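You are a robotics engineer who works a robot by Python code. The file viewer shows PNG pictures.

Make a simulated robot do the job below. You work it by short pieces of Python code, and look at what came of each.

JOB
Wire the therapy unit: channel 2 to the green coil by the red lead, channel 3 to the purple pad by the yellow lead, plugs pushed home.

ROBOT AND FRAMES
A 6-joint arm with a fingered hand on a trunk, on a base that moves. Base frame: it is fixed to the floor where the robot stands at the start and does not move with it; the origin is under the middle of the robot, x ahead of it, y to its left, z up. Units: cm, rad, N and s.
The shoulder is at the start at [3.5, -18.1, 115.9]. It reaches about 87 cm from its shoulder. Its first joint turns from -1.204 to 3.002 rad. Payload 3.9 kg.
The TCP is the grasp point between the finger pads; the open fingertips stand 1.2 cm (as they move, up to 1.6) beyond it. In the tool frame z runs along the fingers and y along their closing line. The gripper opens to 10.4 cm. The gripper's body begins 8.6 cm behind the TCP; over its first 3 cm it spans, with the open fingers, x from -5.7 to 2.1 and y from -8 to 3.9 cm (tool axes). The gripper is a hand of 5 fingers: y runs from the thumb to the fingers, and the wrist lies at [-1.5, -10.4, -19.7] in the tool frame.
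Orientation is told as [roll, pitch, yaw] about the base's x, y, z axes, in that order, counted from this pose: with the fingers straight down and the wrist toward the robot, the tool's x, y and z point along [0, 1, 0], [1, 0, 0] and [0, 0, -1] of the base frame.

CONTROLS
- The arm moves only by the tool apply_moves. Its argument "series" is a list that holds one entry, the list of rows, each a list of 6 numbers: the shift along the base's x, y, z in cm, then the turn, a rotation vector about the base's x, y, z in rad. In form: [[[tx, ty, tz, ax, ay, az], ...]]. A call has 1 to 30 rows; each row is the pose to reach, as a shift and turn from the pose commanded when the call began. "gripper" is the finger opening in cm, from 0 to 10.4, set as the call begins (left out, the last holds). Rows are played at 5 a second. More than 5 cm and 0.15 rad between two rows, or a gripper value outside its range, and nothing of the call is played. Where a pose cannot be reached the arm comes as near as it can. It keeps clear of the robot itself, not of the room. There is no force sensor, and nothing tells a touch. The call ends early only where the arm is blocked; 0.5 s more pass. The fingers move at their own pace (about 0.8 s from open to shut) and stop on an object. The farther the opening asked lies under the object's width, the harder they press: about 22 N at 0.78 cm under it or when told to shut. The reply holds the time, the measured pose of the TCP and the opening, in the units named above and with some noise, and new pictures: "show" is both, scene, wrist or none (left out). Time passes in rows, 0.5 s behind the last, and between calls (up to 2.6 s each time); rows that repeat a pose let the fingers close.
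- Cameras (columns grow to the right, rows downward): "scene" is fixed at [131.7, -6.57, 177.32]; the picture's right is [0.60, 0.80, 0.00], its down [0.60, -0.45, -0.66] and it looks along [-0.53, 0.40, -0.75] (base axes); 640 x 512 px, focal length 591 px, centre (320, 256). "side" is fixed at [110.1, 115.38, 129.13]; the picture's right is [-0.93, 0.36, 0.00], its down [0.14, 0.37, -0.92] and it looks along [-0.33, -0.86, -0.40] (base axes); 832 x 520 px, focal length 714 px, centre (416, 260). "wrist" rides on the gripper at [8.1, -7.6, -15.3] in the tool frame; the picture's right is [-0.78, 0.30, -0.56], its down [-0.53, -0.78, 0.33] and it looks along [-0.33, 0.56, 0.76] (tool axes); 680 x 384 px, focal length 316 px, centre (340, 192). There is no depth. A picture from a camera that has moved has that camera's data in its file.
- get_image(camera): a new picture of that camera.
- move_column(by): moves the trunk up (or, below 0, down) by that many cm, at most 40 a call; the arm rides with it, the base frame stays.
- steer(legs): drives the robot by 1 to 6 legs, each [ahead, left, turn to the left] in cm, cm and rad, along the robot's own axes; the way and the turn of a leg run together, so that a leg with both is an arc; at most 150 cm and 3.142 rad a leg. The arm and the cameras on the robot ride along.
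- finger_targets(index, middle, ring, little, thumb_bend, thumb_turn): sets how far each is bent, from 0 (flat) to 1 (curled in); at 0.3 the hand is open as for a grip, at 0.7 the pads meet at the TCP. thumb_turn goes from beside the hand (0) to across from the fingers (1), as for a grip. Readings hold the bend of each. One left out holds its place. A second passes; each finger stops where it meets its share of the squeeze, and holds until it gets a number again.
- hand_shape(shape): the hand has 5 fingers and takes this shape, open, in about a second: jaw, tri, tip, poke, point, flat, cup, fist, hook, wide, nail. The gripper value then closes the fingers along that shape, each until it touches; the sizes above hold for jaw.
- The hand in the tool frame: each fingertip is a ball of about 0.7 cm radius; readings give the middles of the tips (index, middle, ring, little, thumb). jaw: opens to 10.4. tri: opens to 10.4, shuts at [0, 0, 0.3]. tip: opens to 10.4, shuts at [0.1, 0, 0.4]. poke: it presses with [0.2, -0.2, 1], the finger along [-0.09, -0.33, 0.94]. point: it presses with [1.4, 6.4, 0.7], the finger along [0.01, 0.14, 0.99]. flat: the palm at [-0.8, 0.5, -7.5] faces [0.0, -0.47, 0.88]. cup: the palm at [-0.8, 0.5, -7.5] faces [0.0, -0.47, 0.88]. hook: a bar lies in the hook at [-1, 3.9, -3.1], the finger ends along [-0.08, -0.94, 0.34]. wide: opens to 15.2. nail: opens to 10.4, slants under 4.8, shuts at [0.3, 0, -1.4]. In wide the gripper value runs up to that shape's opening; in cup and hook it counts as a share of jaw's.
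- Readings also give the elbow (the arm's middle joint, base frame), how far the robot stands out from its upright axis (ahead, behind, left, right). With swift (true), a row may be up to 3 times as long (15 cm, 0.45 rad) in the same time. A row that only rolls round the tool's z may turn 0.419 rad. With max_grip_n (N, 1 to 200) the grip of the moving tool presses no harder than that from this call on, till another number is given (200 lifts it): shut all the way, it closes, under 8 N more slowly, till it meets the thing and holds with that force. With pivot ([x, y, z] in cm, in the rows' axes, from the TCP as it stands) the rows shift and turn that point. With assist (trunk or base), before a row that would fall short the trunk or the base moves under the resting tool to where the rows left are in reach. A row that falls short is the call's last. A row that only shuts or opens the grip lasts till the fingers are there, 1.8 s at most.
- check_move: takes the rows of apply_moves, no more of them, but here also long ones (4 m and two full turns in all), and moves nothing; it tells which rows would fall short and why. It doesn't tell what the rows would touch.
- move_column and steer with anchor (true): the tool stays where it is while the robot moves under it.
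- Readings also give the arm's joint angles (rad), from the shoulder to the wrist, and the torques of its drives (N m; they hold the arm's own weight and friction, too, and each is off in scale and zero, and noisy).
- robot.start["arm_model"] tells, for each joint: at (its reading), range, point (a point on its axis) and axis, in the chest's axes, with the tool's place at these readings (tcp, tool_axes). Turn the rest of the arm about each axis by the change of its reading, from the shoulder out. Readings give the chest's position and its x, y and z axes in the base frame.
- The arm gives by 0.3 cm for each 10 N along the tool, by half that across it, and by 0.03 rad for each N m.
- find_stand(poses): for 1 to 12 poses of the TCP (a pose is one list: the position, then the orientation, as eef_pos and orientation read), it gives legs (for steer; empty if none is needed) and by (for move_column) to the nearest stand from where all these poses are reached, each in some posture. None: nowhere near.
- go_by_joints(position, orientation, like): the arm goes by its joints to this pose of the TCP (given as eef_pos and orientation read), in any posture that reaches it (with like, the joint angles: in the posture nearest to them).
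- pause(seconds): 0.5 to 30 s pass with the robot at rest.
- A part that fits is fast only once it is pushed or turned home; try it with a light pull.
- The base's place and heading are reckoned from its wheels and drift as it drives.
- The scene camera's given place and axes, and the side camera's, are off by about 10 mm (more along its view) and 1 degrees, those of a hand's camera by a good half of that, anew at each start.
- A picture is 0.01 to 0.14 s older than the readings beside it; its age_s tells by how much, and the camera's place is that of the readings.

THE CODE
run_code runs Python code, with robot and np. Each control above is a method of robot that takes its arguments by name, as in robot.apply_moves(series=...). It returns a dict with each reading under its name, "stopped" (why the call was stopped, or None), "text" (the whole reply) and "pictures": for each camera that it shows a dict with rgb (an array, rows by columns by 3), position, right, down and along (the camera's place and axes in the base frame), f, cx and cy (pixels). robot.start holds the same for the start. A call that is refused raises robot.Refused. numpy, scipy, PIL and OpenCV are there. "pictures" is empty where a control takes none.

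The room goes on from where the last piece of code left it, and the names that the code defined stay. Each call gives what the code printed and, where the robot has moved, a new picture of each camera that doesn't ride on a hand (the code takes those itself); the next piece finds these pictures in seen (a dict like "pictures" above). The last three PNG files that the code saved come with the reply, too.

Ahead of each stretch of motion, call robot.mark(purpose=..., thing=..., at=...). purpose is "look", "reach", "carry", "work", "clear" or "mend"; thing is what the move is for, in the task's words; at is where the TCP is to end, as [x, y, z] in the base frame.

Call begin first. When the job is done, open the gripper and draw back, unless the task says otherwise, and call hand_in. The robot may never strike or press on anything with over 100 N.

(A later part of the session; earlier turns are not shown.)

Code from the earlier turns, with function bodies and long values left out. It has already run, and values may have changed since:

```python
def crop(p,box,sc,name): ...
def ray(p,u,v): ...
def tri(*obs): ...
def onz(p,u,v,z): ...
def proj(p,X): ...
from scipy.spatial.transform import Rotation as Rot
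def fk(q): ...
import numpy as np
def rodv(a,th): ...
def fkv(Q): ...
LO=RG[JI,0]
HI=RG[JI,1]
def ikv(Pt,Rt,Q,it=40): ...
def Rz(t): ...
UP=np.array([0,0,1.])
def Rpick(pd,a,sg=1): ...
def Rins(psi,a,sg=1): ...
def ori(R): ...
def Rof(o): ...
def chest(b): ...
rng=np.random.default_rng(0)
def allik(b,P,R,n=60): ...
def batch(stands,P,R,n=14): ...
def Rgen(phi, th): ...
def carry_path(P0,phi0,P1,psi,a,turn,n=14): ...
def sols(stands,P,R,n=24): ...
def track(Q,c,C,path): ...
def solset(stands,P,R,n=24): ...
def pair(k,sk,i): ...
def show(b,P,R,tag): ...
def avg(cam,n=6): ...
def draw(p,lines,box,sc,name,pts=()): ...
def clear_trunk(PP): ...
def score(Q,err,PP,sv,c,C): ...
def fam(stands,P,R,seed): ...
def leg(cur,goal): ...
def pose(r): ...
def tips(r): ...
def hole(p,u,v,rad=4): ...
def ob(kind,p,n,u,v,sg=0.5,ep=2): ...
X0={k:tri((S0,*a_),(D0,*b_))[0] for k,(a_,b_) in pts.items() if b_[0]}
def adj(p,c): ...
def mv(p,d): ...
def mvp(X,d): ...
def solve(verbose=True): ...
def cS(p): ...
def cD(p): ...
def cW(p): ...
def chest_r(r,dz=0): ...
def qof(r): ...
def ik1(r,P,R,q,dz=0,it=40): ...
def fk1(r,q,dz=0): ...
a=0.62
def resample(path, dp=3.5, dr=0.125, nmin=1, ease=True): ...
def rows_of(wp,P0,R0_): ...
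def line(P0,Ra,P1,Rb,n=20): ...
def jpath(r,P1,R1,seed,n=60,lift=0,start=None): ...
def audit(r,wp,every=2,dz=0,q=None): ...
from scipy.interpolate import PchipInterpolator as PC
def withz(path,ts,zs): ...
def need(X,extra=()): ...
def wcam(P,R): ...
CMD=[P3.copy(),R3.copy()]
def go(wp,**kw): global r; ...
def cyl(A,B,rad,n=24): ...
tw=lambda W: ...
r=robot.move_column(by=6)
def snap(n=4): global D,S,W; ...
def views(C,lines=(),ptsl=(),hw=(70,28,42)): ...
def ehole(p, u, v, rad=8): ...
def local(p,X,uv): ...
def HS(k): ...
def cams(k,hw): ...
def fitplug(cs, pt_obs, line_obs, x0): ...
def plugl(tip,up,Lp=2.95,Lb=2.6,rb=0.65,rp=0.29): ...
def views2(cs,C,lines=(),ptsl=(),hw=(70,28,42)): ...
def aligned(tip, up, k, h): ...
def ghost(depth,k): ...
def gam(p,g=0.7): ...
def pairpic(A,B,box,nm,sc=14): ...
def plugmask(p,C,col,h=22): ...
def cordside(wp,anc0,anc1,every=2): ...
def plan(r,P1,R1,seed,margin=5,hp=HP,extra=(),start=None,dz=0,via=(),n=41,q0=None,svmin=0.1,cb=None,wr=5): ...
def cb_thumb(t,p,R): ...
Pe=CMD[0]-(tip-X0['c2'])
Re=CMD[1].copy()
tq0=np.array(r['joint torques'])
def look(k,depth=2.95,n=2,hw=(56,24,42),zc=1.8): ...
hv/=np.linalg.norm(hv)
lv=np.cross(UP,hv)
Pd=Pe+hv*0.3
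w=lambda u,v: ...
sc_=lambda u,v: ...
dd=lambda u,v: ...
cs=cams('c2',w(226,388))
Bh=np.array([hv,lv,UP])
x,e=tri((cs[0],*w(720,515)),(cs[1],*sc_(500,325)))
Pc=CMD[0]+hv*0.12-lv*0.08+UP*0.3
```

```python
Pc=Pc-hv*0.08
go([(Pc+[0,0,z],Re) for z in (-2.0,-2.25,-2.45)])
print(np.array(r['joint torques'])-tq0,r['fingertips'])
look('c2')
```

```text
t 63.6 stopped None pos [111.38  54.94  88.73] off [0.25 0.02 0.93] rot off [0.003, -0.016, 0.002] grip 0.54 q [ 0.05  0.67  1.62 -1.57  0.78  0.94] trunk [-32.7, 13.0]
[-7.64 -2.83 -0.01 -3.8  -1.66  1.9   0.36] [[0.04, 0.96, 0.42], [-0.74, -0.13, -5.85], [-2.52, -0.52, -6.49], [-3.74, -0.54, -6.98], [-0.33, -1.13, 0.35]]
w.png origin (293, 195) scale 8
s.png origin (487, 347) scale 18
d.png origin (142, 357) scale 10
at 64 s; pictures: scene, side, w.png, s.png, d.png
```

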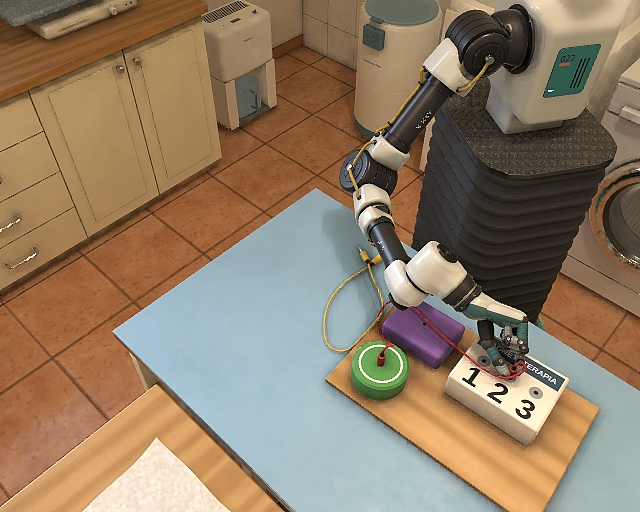

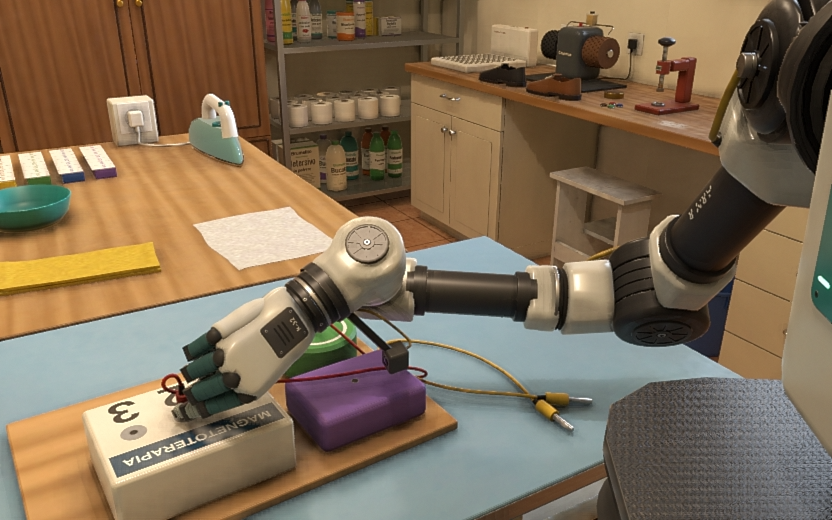

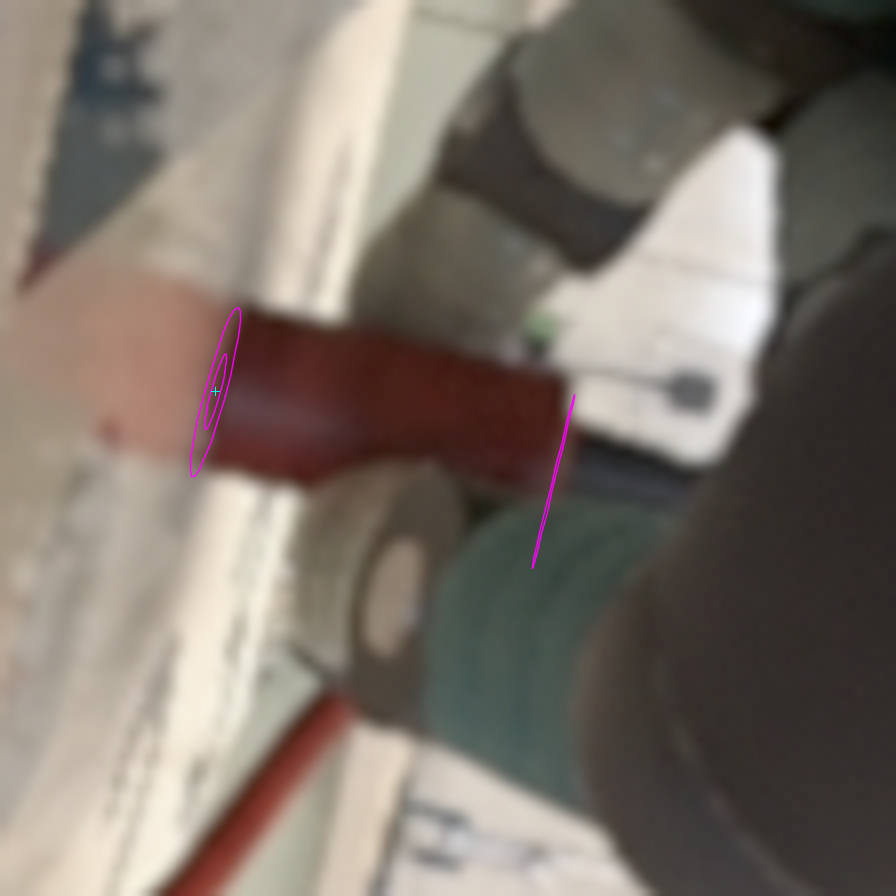

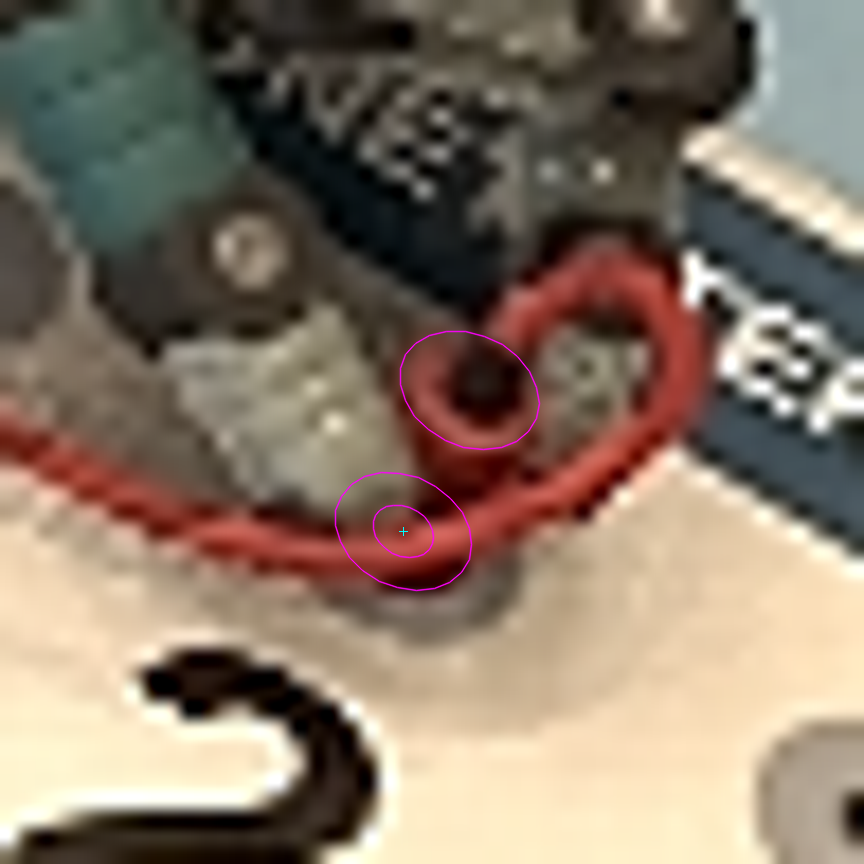

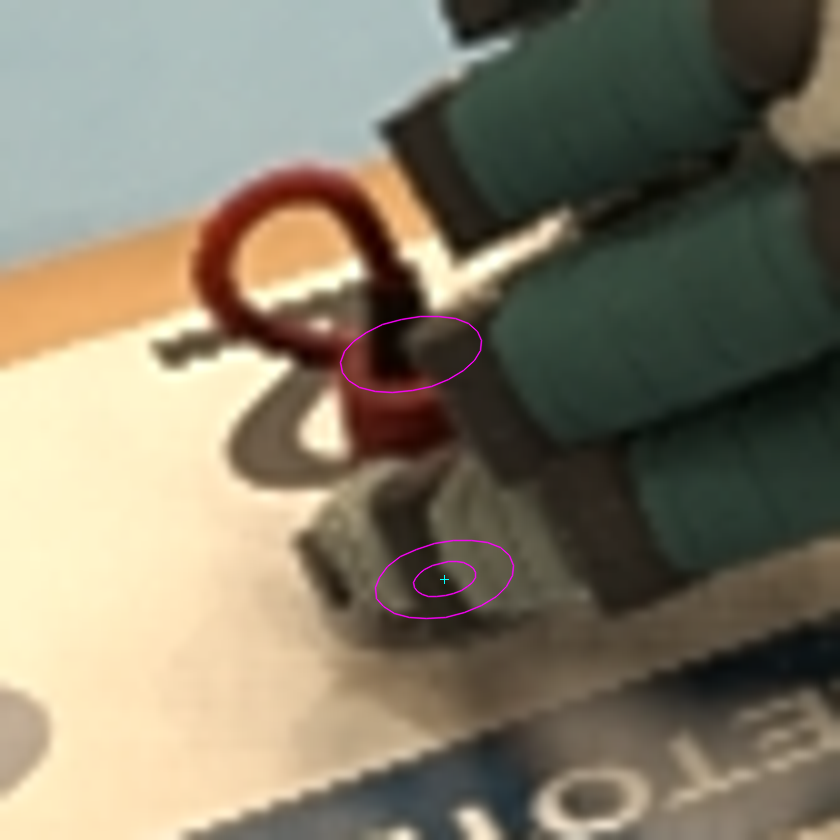

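```python
robot.mark(purpose='work',thing='light pull on the red plug in channel 2',at=(Pc-[0,0,1.3]).tolist())
go([(Pc+[0,0,z],Re) for z in (-2.0,-1.6,-1.3)],gripper=0.5,max_grip_n=6)
print(np.array(r['joint torques'])-tq0,r['fingertips'])
look('c2')
draw(cS(S),[],(300,220,480,400),6,'s.png')
```

```text
t 64.7 stopped None pos [111.25  54.84  89.07] off [ 0.12 -0.08  0.12] rot off [0.007, -0.002, 0.005] grip 0.46 q [ 0.06  0.68  1.63 -1.59  0.79  0.97] trunk [-32.7, 13.0]
[ 0.36 -0.86  0.02  0.69 -0.05  0.   -0.01] [[0.15, 1.1, 0.46], [-0.94, -0.36, -4.73], [-2.48, -0.54, -5.55], [-3.59, -0.74, -6.17], [0.03, -1.41, 0.32]]
w.png origin (289, 195) scale 8
s.png origin (487, 347) scale 18
d.png origin (142, 357) scale 10
at 65 s; pictures: scene, side, w.png, d.png, s.png
```

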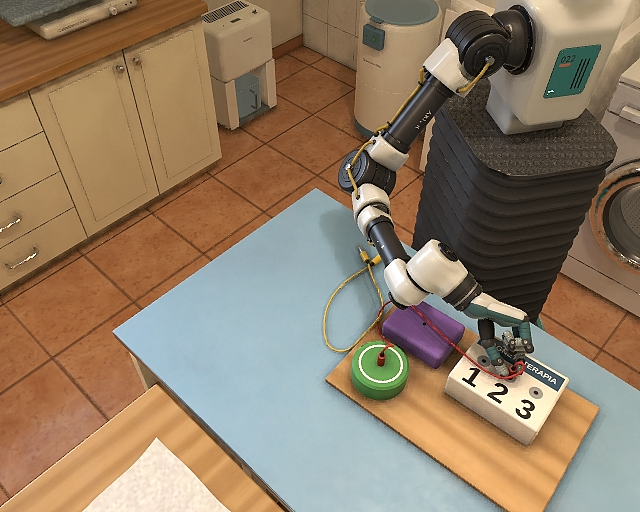

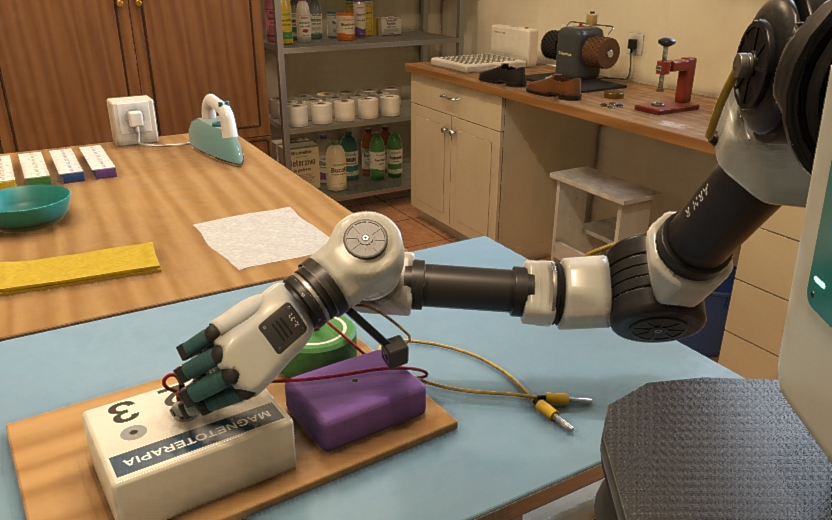

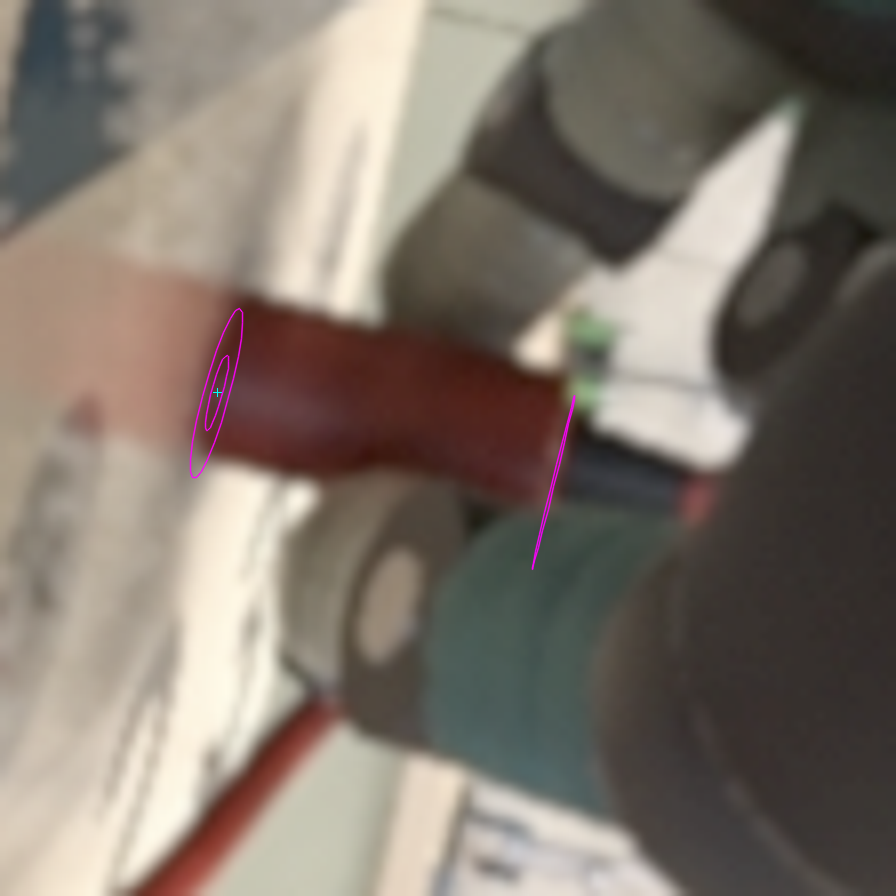

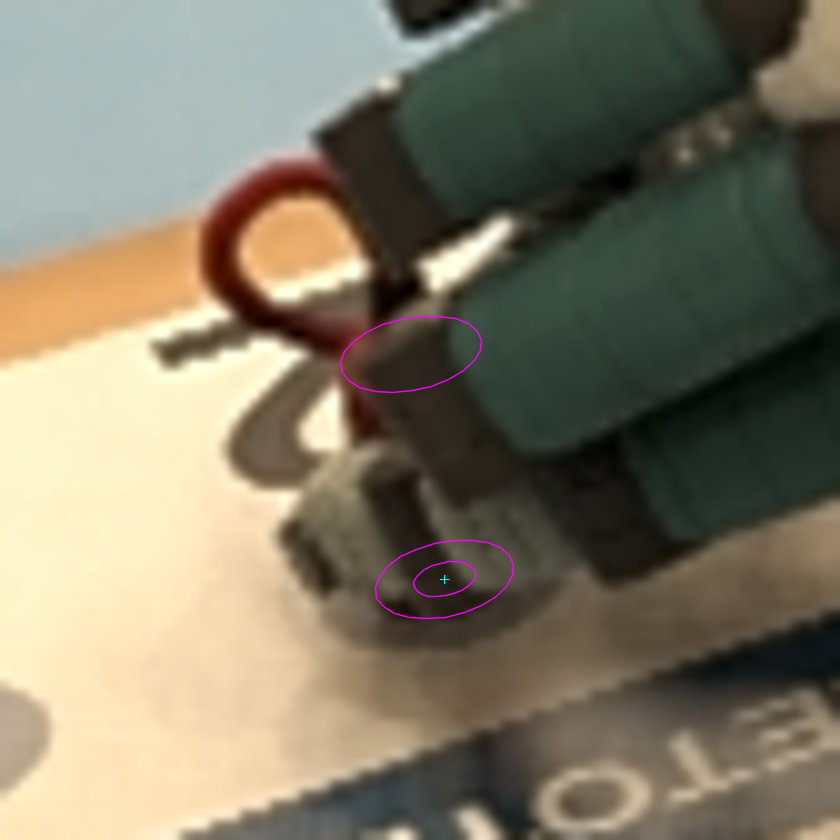

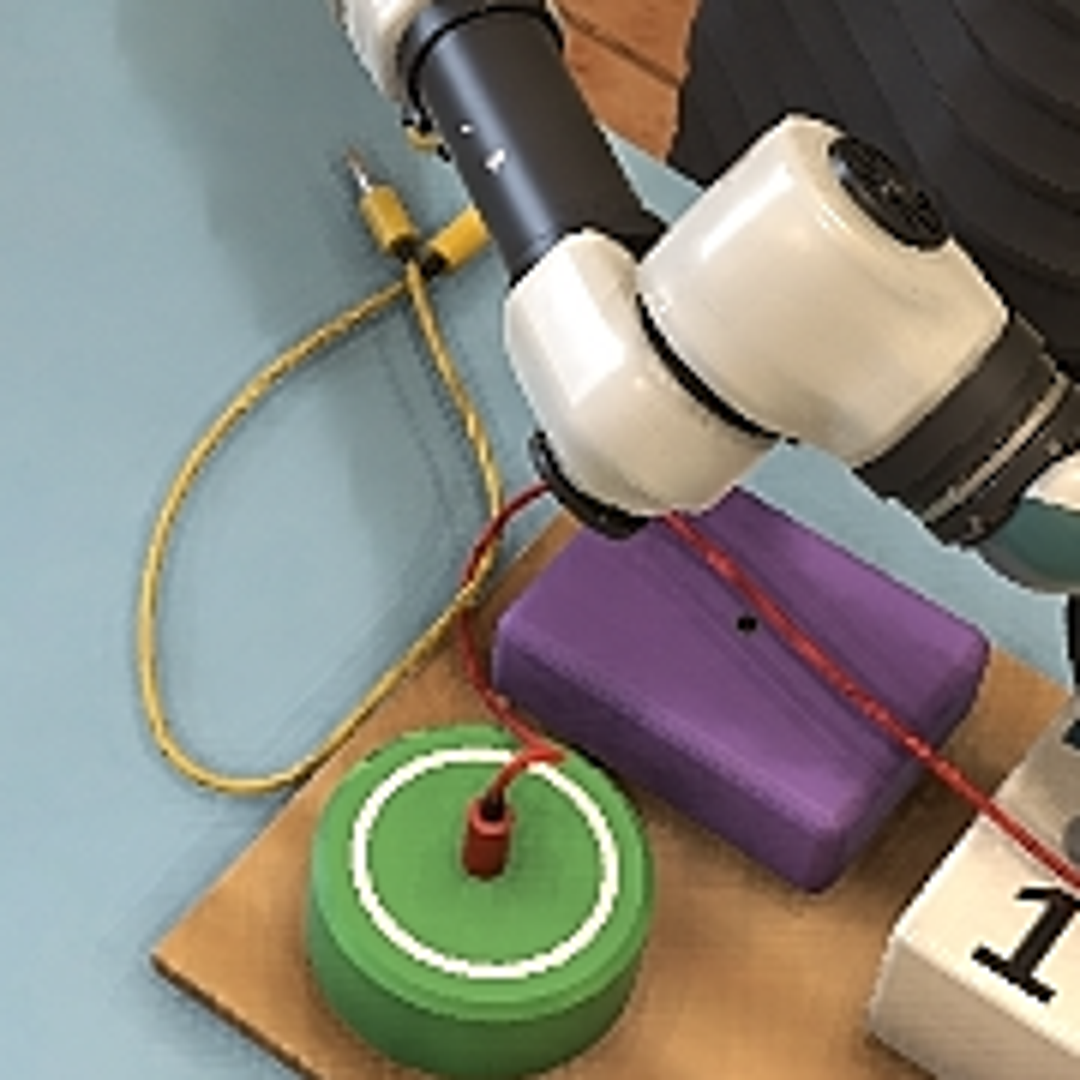

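```python
snap(4)
draw(cD(D),[],(260,320,620,450),4,'a.png',[X0['purple']]);draw(cS(S),[],(340,230,520,390),7,'b.png',[X0['purple']]);draw(gam(cW(W)),[],(0,0,680,384),2,'c.png')
```

```text
at 65 s; pictures: a.png, b.png, c.png
```

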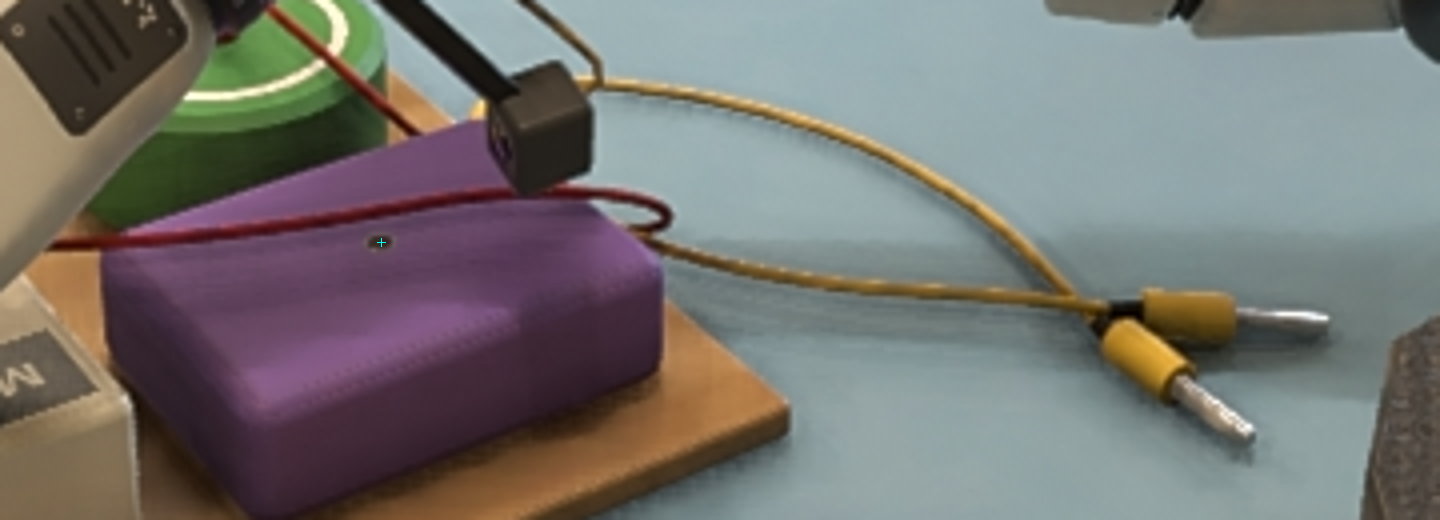

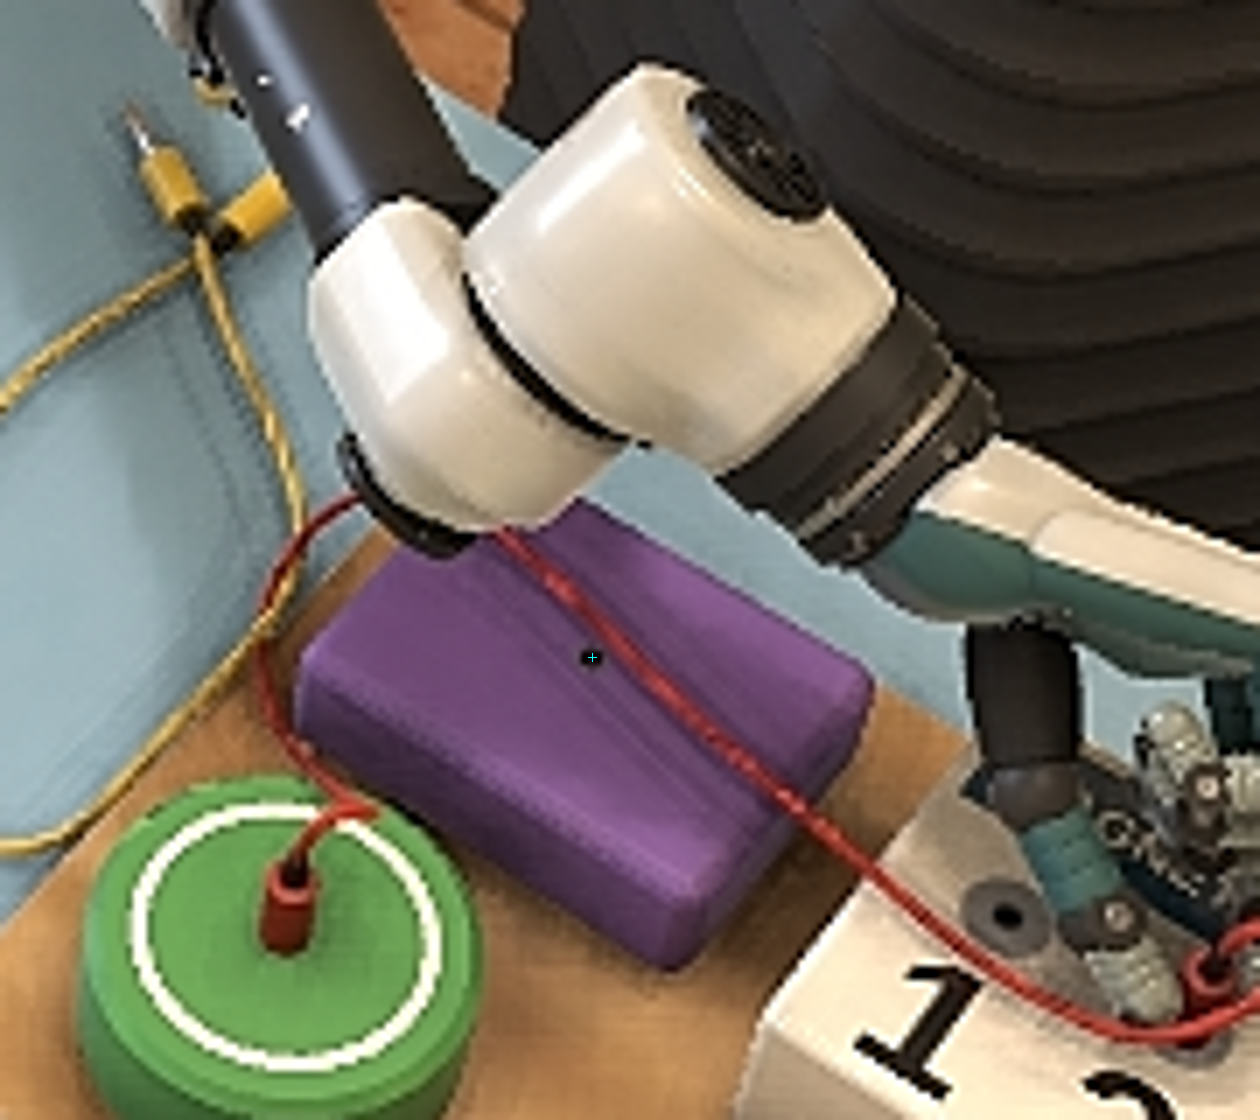

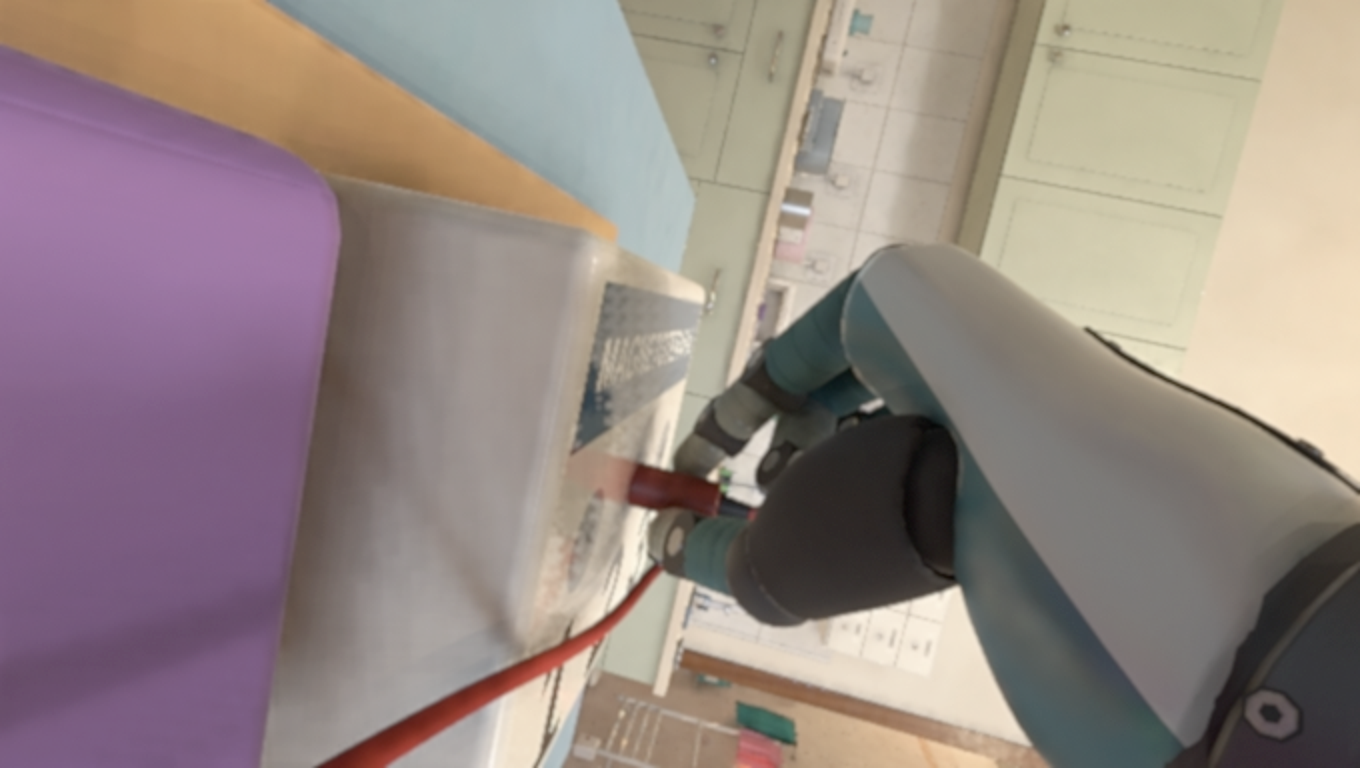

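```python
def curve3d(pa,La,pb,Lb):
    Lb=np.array(Lb,float);s_=np.concatenate([[0],np.cumsum(np.linalg.norm(np.diff(Lb,axis=0),axis=1))]);tt=np.linspace(0,s_[-1],300)
    Bd=np.array([PC(s_,Lb[:,0])(tt),PC(s_,Lb[:,1])(tt)]).T;out=[]
    for u,v in La:
        c=[tri((pa,u,v),(pb,*b)) for b in Bd];i=int(np.argmin([np.linalg.norm(proj(pb,x[0])-b) for x,b in zip(c,Bd)]));out.append(c[i][0]);print(c[i][0],c[i][1],i)
    return np.array(out)
sc_=lambda u,v:(340+u/7,230+v/7);dd=lambda u,v:(260+u/4,320+v/4)
C3=curve3d(cS(S),[sc_(*p) for p in [(870,872),(790,797),(700,722),(620,645),(560,585),(505,533),(355,497),(305,535)]],cD(D),[dd(*p) for p in [(50,245),(150,238),(260,226),(380,208),(480,194),(560,191),(630,197),(664,210),(660,225),(640,230)]])
Ya_t,e=tri((cS(S),*sc_(129,107)),(cD(D),*dd(1330,323)));print('Ya tip',Ya_t,e)
Ya_r,e=tri((cS(S),*sc_(188,210)),(cD(D),*dd(1146,311)));print('Ya rear',Ya_r,e,np.arctan2(*(Ya_t-Ya_r)[1::-1]))
Yb_r,e=tri((cS(S),*sc_(233,228)),(cD(D),*dd(1118,338)));print('Yb rear',Yb_r,e);Yb_t=onz(cD(D),*dd(1252,436),80.7);print('Yb tip',Yb_t,np.arctan2(*(Yb_t-Yb_r)[1::-1]))
for dz in (0,4,8,12):
    for nm,P,ph in (('Ya',[69.5,56,81.1],2.6),('Yb',[72.5,57.5,81.1],1.7)):
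        c,C=chest_r(r,dz);n=80
        Q,err,PP,sv=ikv(np.tile(C.T@(np.array(P)-c),(n,1)),np.tile(C.T@Rgen(ph,a),(n,1,1)),rng.uniform(LO,HI,(n,6)),50);out=[]
        for q,e,pp,v in zip(Q,err,PP,sv):
            if e<0.1 and not any(np.abs(q-o).max()<0.05 for o in out): out.append(q);print(dz,nm,q,round(v,2),pp[2]@C.T+c)
```

```text
[103.06  51.75  87.16] [0.5, 0.5] 0
[100.69  51.78  87.06] [0.0, 0.0] 33
[97.47 51.81 86.74] [0.0, 0.0] 88
[94.36 51.94 86.65] [0.01, 0.01] 140
[91.92 52.07 86.63] [0.01, 0.01] 180
[89.59 52.24 86.42] [0.01, 0.01] 218
[84.98 51.12 84.18] [0.0, 0.0] 282
[84.76 49.5  83.44] [0.0, 0.0] 274
Ya tip [66.79 58.22 80.45] [0.06, 0.06]
Ya rear [71.84 56.43 81.01] [0.07, 0.07] 2.7991726915053894
Yb rear [73.17 57.15 80.86] [0.07, 0.07]
Yb tip [72.01 62.35 80.7 ] 1.7904404570345203
0 Ya [-1.1   1.7   1.42 -0.6   1.25  1.18] 0.12 [ 60.39  50.69 121.35]
0 Ya [-0.53  1.25  1.34 -1.19  1.64  1.47] 0.12 [ 53.38  55.45 111.82]
0 Ya [-1.03  1.94  1.65  2.7  -1.1  -1.78] 0.07 [ 67.17  49.67 125.2 ]
0 Ya [-0.66  1.54  1.73  2.23 -1.35 -1.43] 0.07 [ 56.96  51.96 119.49]
4 Ya [-0.43  1.2   1.65  1.91 -1.6  -1.33] 0.17 [ 53.88  55.85 114.18]
4 Ya [-0.35  1.06  1.22 -1.42  1.75  1.44] 0.21 [ 54.14  57.82 110.28]
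8 Ya [-0.3   1.    1.53  1.71 -1.73 -1.36] 0.23 [ 54.74  58.77 112.39]
8 Ya [-0.23  0.94  1.08 -1.58  1.79  1.36] 0.25 [ 55.91  59.44 110.67]
8 Yb [-0.77  1.07  1.29 -0.7   1.06  1.65] 0.17 [ 48.64  60.17 117.2 ]
8 Yb [-0.82  1.36  1.54  2.64 -0.87 -1.33] 0.14 [ 52.85  54.61 123.52]
12 Ya [-0.19  0.85  1.38  1.53 -1.8  -1.44] 0.24 [ 56.97  61.11 112.22]
12 Ya [-0.13  0.84  0.91 -1.74  1.8   1.26] 0.25 [ 58.3   60.6  112.02]
12 Yb [-0.62  1.12  1.46  2.29 -0.99 -1.18] 0.21 [ 50.95  58.38 120.97]
12 Yb [-0.56  0.91  1.1  -0.93  1.19  1.67] 0.23 [ 50.13  62.75 115.84]
at 65 s; pictures: none, as the robot has not moved
```

```python
def fake(dzt,tilt,x):
    h=-0.427;R=Rz(h)@Rot.from_rotvec([0,tilt,0]).as_matrix()
    return {'chest position':(np.array([74.9,99.68,116.25+dzt])+Rz(h)@[x,-0.2,0]).tolist(),'chest axes':R.T.tolist()}
f=lambda q,inf:print('    ',q,{k:np.round(v,2).tolist() for k,v in inf.items()})
for dzt in (13,16,18.5):
    fr=fake(dzt,0,-3.7);print(dzt)
    for nm,P,R,sd in (('cord',[92.5,52,86.8],Rins(-0.2,a),[-0.3,1.1,1.6,-0.9,0.8,0.5]),('cord hi',[92.5,52,91],Rins(-0.2,a),[-0.3,1.1,1.6,-0.9,0.8,0.5]),('cord2',[93.8,45.3,86.6],Rins(-0.2,a),[-0.3,1.1,1.6,-0.9,0.8,0.5]),
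        ('Ya',[70.7,56.8,81.1],Rgen(2.8,a),[-0.3,1,1.1,-1.5,1.8,1.4]),('Yb',[73,58.2,81.1],Rgen(1.79,a),[-0.6,1,1.1,-0.9,1.2,1.6]),('Yb hi',[73,58.2,86],Rgen(1.79,a),[-0.6,1,1.1,-0.9,1.2,1.6]),
        ('purple',[93.3,52,91.5],Rins(-0.2,a),[-0.3,1.1,1.6,-0.9,0.8,0.5]),('c3',[116.2,56,89],Rins(-1.05,a),[0.2,0.5,1.8,-2.5,1,1.9]),('c3 hi',[116.2,56,94],Rins(-1.05,a),[0.2,0.5,1.8,-2.5,1,1.9])):
        print('  ',nm,end='');f(*ik1(fr,P,R,sd))
```

```text
13
   cord     [-0.41  0.93  1.41 -0.85  0.98  0.1 ] {'err': 0.0, 'lim': 0.74, 'sv': 0.25, 'trunk': 17.2, 'elb': [51.93, 61.09, 110.17]}
   cord hi     [-0.56  1.12  1.56 -0.62  0.85  0.06] {'err': 0.0, 'lim': 0.59, 'sv': 0.13, 'trunk': 21.0, 'elb': [50.62, 58.16, 115.67]}
   cord2     [-0.13  0.87  1.08 -0.97  1.22  0.1 ] {'err': 0.0, 'lim': 0.78, 'sv': 0.25, 'trunk': 15.6, 'elb': [57.33, 59.95, 108.0]}
   Ya     [-0.14  0.87  1.14 -1.8   1.94  1.33] {'err': 0.0, 'lim': 0.07, 'sv': 0.28, 'trunk': 15.5, 'elb': [57.03, 60.25, 107.83]}
   Yb     [-0.7   1.06  1.29 -0.85  1.14  1.73] {'err': 0.0, 'lim': 0.45, 'sv': 0.18, 'trunk': 20.4, 'elb': [48.19, 60.3, 115.14]}
   Yb hi     [-1.07  1.38  1.52 -0.4   0.87  1.57] {'err': 3.24, 'lim': 0.08, 'sv': 0.01, 'trunk': 25.8, 'elb': [50.4, 55.33, 123.82]}
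   purple     [-0.52  1.11  1.56 -0.66  0.85  0.11] {'err': 0.0, 'lim': 0.63, 'sv': 0.14, 'trunk': 20.7, 'elb': [51.0, 58.16, 115.2]}
   c3     [ 0.13  0.3   1.61 -2.68  0.66  1.8 ] {'err': 0.0, 'lim': 0.19, 'sv': 0.28, 'trunk': 3.1, 'elb': [69.86, 71.35, 98.44]}
   c3 hi     [ 0.16  0.34  1.74 -2.71  0.81  1.9 ] {'err': 0.0, 'lim': 0.16, 'sv': 0.34, 'trunk': 4.1, 'elb': [70.26, 69.71, 99.15]}
16
   cord     [-0.34  0.84  1.3  -0.93  1.04  0.07] {'err': 0.0, 'lim': 0.82, 'sv': 0.29, 'trunk': 15.1, 'elb': [53.32, 62.65, 110.54]}
   cord hi     [-0.44  0.98  1.45 -0.8   0.95  0.11] {'err': 0.0, 'lim': 0.71, 'sv': 0.22, 'trunk': 18.1, 'elb': [51.46, 60.37, 114.44]}
   cord2     [-0.06  0.8   0.96 -1.03  1.27  0.03] {'err': 0.0, 'lim': 0.74, 'sv': 0.24, 'trunk': 14.1, 'elb': [59.11, 60.85, 109.33]}
   Ya     [-0.09  0.8   1.03 -1.9   1.93  1.25] {'err': 0.0, 'lim': 0.08, 'sv': 0.28, 'trunk': 14.1, 'elb': [58.57, 61.1, 109.29]}
   Yb     [-0.56  0.94  1.16 -1.    1.22  1.73] {'err': 0.0, 'lim': 0.59, 'sv': 0.23, 'trunk': 17.7, 'elb': [49.33, 62.16, 114.3]}
   Yb hi     [-0.83  1.17  1.38 -0.69  1.06  1.69] {'err': 0.0, 'lim': 0.33, 'sv': 0.12, 'trunk': 22.6, 'elb': [48.14, 58.58, 121.49]}
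   purple     [-0.42  0.97  1.46 -0.83  0.95  0.14] {'err': 0.0, 'lim': 0.74, 'sv': 0.23, 'trunk': 18.0, 'elb': [51.89, 60.28, 114.19]}
   c3     [ 0.12  0.27  1.52 -2.64  0.56  1.72] {'err': 0.0, 'lim': 0.23, 'sv': 0.23, 'trunk': 2.5, 'elb': [69.94, 72.23, 101.13]}
   c3 hi     [ 0.14  0.32  1.67 -2.69  0.72  1.84] {'err': 0.0, 'lim': 0.17, 'sv': 0.31, 'trunk': 3.5, 'elb': [69.94, 70.73, 101.69]}
18.5
   cord     [-0.28  0.77  1.21 -0.99  1.09  0.03] {'err': 0.0, 'lim': 0.87, 'sv': 0.3, 'trunk': 13.6, 'elb': [54.66, 63.73, 111.28]}
   cord hi     [-0.38  0.89  1.36 -0.89  1.01  0.09] {'err': 0.0, 'lim': 0.78, 'sv': 0.27, 'trunk': 16.2, 'elb': [52.5, 61.81, 114.45]}
   cord2     [-0.01  0.75  0.85 -1.08  1.3  -0.04] {'err': 0.0, 'lim': 0.7, 'sv': 0.23, 'trunk': 13.0, 'elb': [60.83, 61.43, 110.73]}
   Ya     [-0.04  0.75  0.92 -1.98  1.9   1.19] {'err': 0.0, 'lim': 0.1, 'sv': 0.26, 'trunk': 13.1, 'elb': [60.08, 61.67, 110.74]}
   Yb     [-0.47  0.86  1.04 -1.09  1.28  1.7 ] {'err': 0.0, 'lim': 0.68, 'sv': 0.25, 'trunk': 15.9, 'elb': [50.77, 63.28, 114.3]}
   Yb hi     [-0.67  1.03  1.26 -0.88  1.16  1.74] {'err': 0.0, 'lim': 0.48, 'sv': 0.2, 'trunk': 19.8, 'elb': [48.35, 60.73, 119.77]}
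   purple     [-0.35  0.89  1.37 -0.91  1.01  0.12] {'err': 0.0, 'lim': 0.8, 'sv': 0.27, 'trunk': 16.1, 'elb': [52.92, 61.68, 114.27]}
   c3     [ 0.11  0.25  1.43 -2.58  0.48  1.63] {'err': 0.0, 'lim': 0.28, 'sv': 0.19, 'trunk': 2.0, 'elb': [70.21, 72.89, 103.42]}
   c3 hi     [ 0.12  0.3   1.6  -2.67  0.64  1.79] {'err': 0.0, 'lim': 0.19, 'sv': 0.27, 'trunk': 3.0, 'elb': [69.85, 71.51, 103.88]}
at 65 s; pictures: none, as the robot has not moved
```

```python
go([(Pc+[0,0,-1.0],Re)])
print(np.array(r['joint torques'])-tq0)
Wp=gam(avg('wrist',2))
robot.mark(purpose='clear',thing='red plug in channel 2',at=(CMD[0]-hv*3+UP*11).tolist())
P0=CMD[0].copy()
go([(P0-hv*0.4+UP*0.15,Re),(P0-hv*1.6+UP*0.5,Re),(P0-hv*3+UP*1.0,Re)],gripper=2.2,max_grip_n=25)
offz=np.array(r['eef_pos'])-CMD[0]
r=robot.move_column(by=10);print(r['text'])
snap(3)
CMD[0],CMD[1]=tw(W);print(CMD[0],offz)
draw(Wp,[],(280,190,400,310),7,'a.png')
draw(cD(D),[],(120,290,620,460),3,'b.png',[X0['purple']]);draw(cS(S),[],(340,230,540,410),6,'c.png',[X0['purple']])
```

```text
t 65.4 stopped None pos [111.3   54.9   89.25] off [ 0.17 -0.02  0.  ] rot off [0.007, -0.002, 0.006] grip 0.73 q [ 0.06  0.68  1.64 -1.59  0.79  0.98] trunk [-32.7, 13.0]
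[ 1.7   0.48 -0.05  2.32  0.55 -0.52 -0.1 ]
t 66.6 stopped None pos [108.62  56.28  90.46] off [ 0.16 -0.02  0.21] rot off [0.004, -0.003, 0.006] grip 2.19 q [-0.06  0.79  1.76 -1.54  0.7   1.04] trunk [-32.7, 13.0]
t: 68.3
eef_pos: [108.52, 56.25, 100.3]
orientation: [-0.997, -0.041, 1.078]
grip_width: 2.19
shape: tip
bend: [0.61, 0.93, 0.95, 0.96, 0.62, 1.0]
fingertips: [[0.05, 1.77, 0.38], [-0.95, -0.42, -4.63], [-2.48, -0.73, -5.61], [-3.55, -0.86, -6.25], [-0.01, -1.92, 0.24]]
joint angles: [-0.054, 0.747, 0.0, 1.717, -1.559, 0.735, 1.023]
joint torques: [7.86, 10.04, -0.97, 6.48, 1.1, -0.57, 0.04]
elbow: [60.44, 62.08, 108.04]
trunk travel left (down, up): [-42.7, 3.0]
robot x, y, heading: [74.9, 99.68, -0.427]
stands out: [50.5, 32.0, 29.1, 48.0]
chest position: [72.01, 100.89, 132.44]
chest axes: [[0.9099, -0.4148, -0.0031], [0.4148, 0.9099, 0.0032], [0.0015, -0.0042, 1.0]]
[108.62  56.23 100.4 ] [ 0.16 -0.02  0.21]
at 68 s; pictures: scene, side, a.png, b.png, c.png
```

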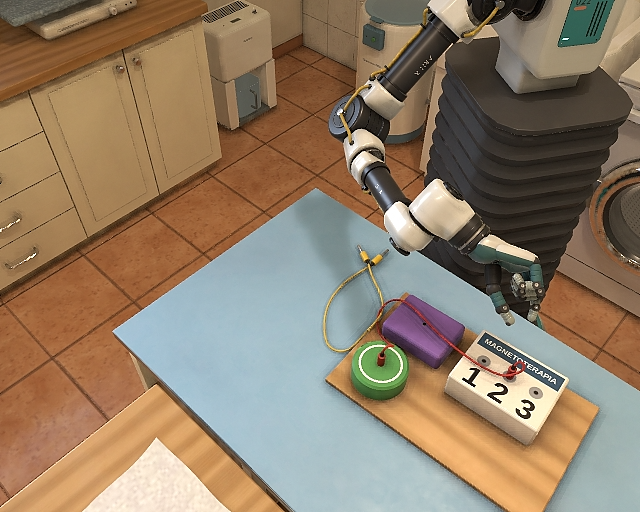

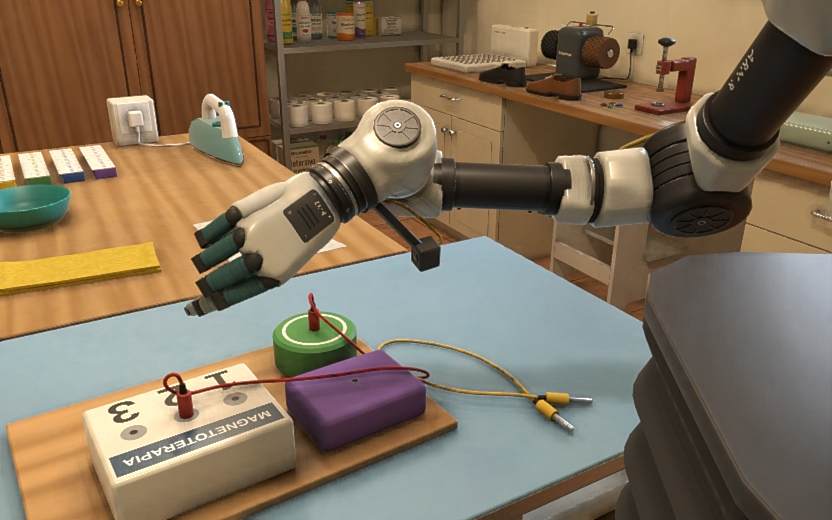

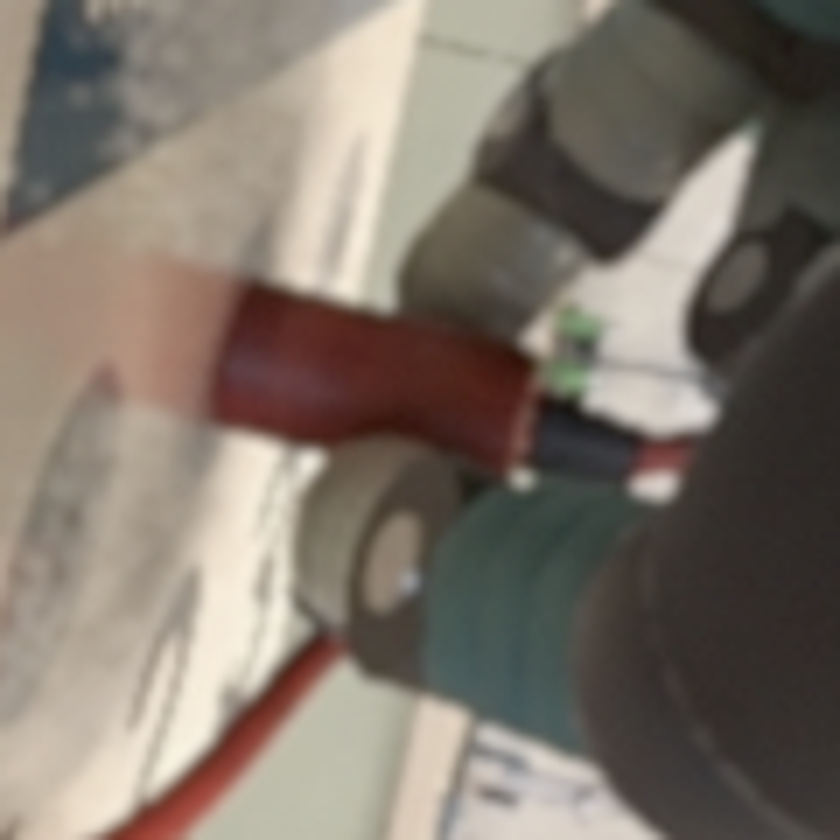

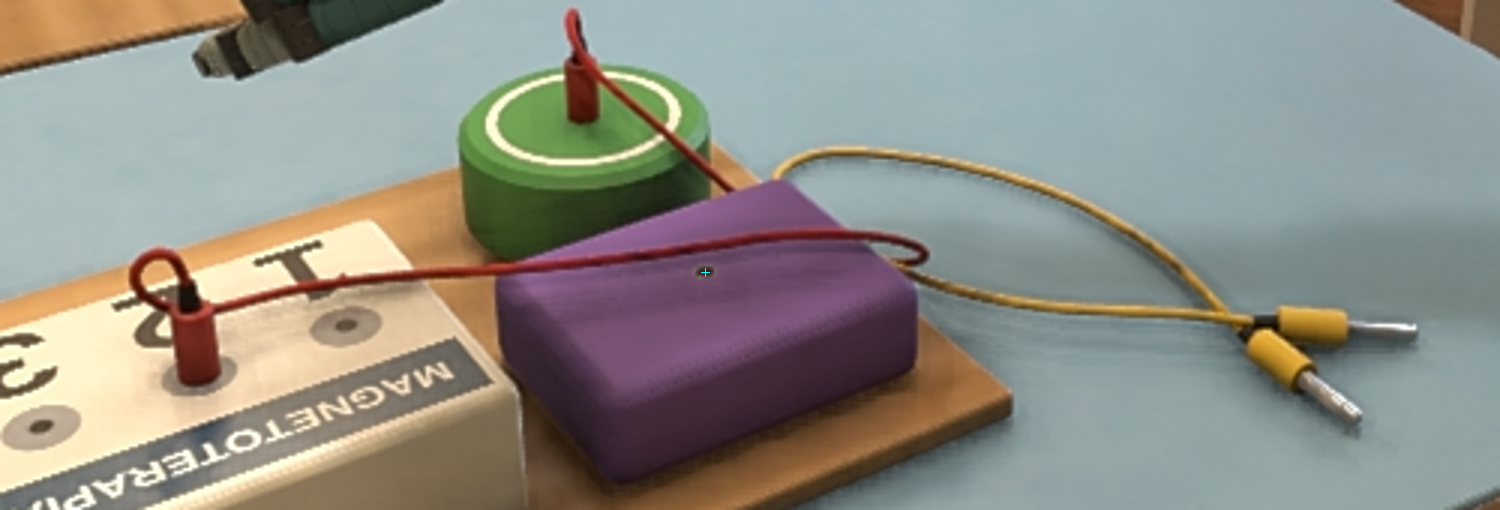

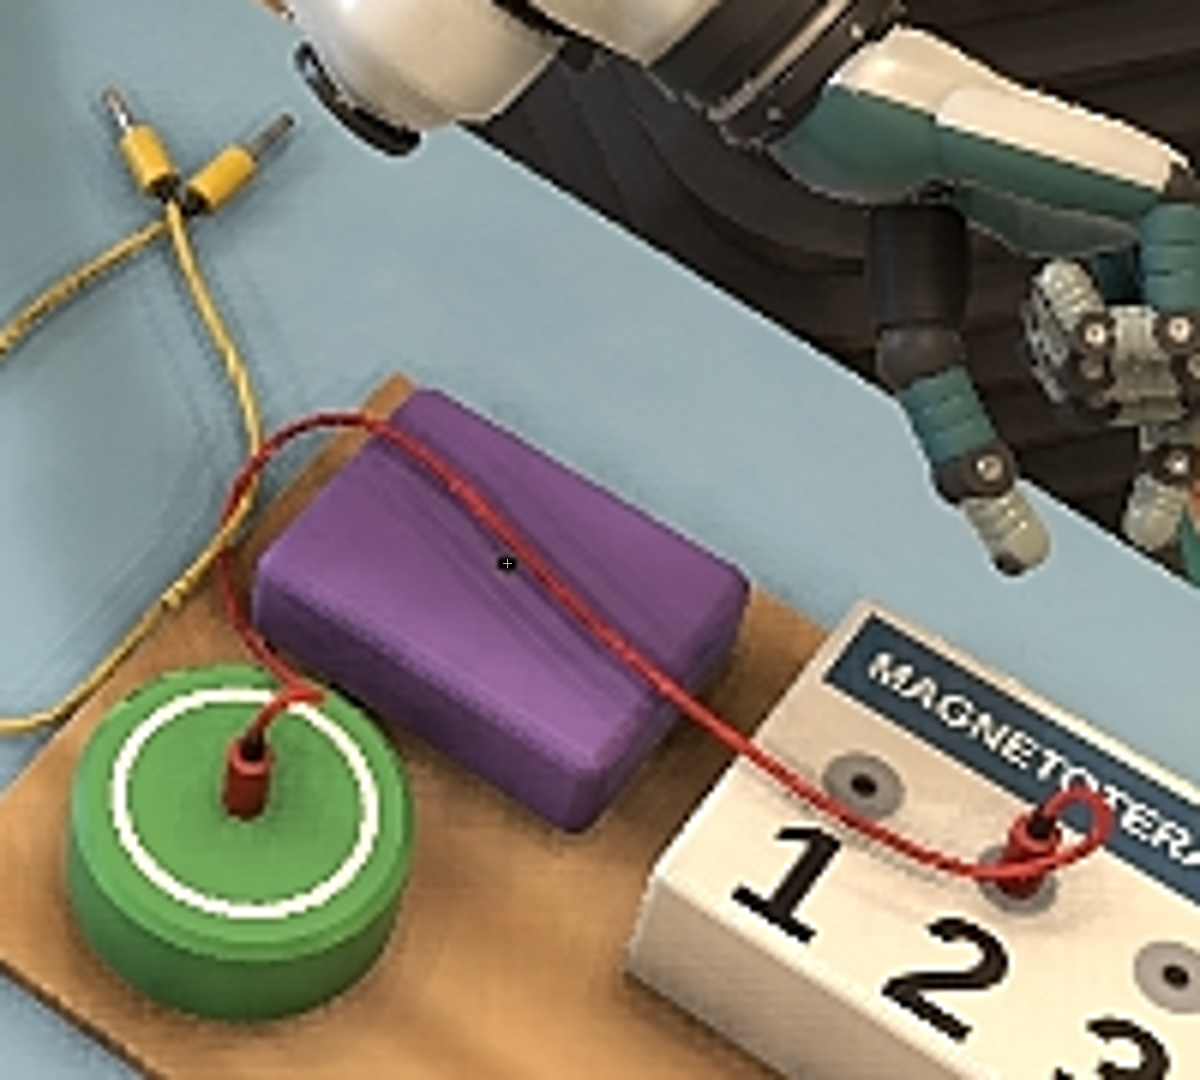

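```python
sc_=lambda u,v:(340+u/6,230+v/6);dd=lambda u,v:(120+u/3,290+v/3)
C3=curve3d(cS(S),[sc_(*p) for p in [(740,745),(660,683),(580,612),(520,550),(460,487),(410,444),(375,426),(330,418),(270,447)]],cD(D),[dd(*p) for p in [(330,284),(420,274),(520,267),(620,258),(700,246),(770,236),(830,234),(880,238),(915,247),(924,257),(905,265)]])
print('pad',[onz(cS(S),*sc_(*p),85.3)[:2] for p in [(255,575),(420,388),(750,585),(590,770)]])
print('green arch',tri((cS(S),*sc_(310,695)),(cD(D),*dd(574,14))))
psi=-0.15;RI=Rins(psi,a);hv=np.array([np.cos(psi),np.sin(psi),0]);lv=np.cross(UP,hv)
cpt=np.array([90.8,np.interp(90.8,C3[::-1,0][2:],C3[::-1,1][2:]),np.interp(90.8,C3[::-1,0][2:],C3[::-1,2][2:])]);print(cpt)
PK_=cpt-RI@np.array([0.05,-0.08,0.35]);print(PK_)
path=line(CMD[0],CMD[1],PK_+[0,0,3],RI,30)
path=withz(path,[0,0.6,1],[CMD[0][2],95.5,PK_[2]+3])
wp=resample(path,3.0,0.11);audit(r,wp);print(robot.check_move(series=[rows_of(wp,*CMD)])['text'])
```

```text
[103.5   51.48  87.39] [0.01, 0.01] 48
[100.31  51.46  86.92] [0.01, 0.01] 92
[96.87 51.59 86.59] [0.01, 0.01] 138
[94.01 51.79 86.57] [0.0, 0.0] 176
[91.07 52.02 86.54] [0.01, 0.01] 214
[88.63 52.17 86.16] [0.01, 0.01] 245
[87.17 52.07 85.66] [0.01, 0.01] 262
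[85.53 51.69 84.73] [0.01, 0.01] 280
[84.38 50.25 83.08] [0.0, 0.0] 289
pad [array([89.04, 45.19]), array([86.72, 54.57]), array([98.88, 57.4 ]), array([100.64,  48.48])]
green arch (array([95.78, 40.58, 91.07]), [0.16, 0.16])
[90.8  52.04 86.49]
[90.56 52.15 86.74]
0 [107.52  55.98 100.1 ] q [-0.08  0.78  1.71 -1.48  0.73  0.95] dq 0.08 err 0.00 sv 0.27 trunk 13.6 elbz 109 camz 101
2 [102.75  54.9   98.2 ] q [-0.25  0.9   1.69 -1.16  0.71  0.65] dq 0.18 err 0.00 sv 0.25 trunk 16.3 elbz 112 camz 100
4 [97.73 53.77 95.46] q [-0.41  1.    1.63 -0.87  0.76  0.32] dq 0.16 err 0.00 sv 0.20 trunk 18.5 elbz 115 camz 97
6 [93.12 52.73 92.05] q [-0.49  1.02  1.51 -0.75  0.9   0.09] dq 0.10 err 0.00 sv 0.20 trunk 19.0 elbz 116 camz 94
8 [90.56 52.15 89.74] q [-0.49  0.99  1.41 -0.76  1.01  0.  ] dq 0.04 err 0.00 sv 0.22 trunk 18.4 elbz 115 camz 92
every row is in reach
fingertips at the last pose, as now bent (base frame): [[91.1, 53.9, 89.5], [87.2, 52.3, 93.2], [87.4, 51.9, 95.0], [87.5, 51.8, 96.3], [90.5, 50.2, 89.6]]
at 68 s; pictures: scene, side
```

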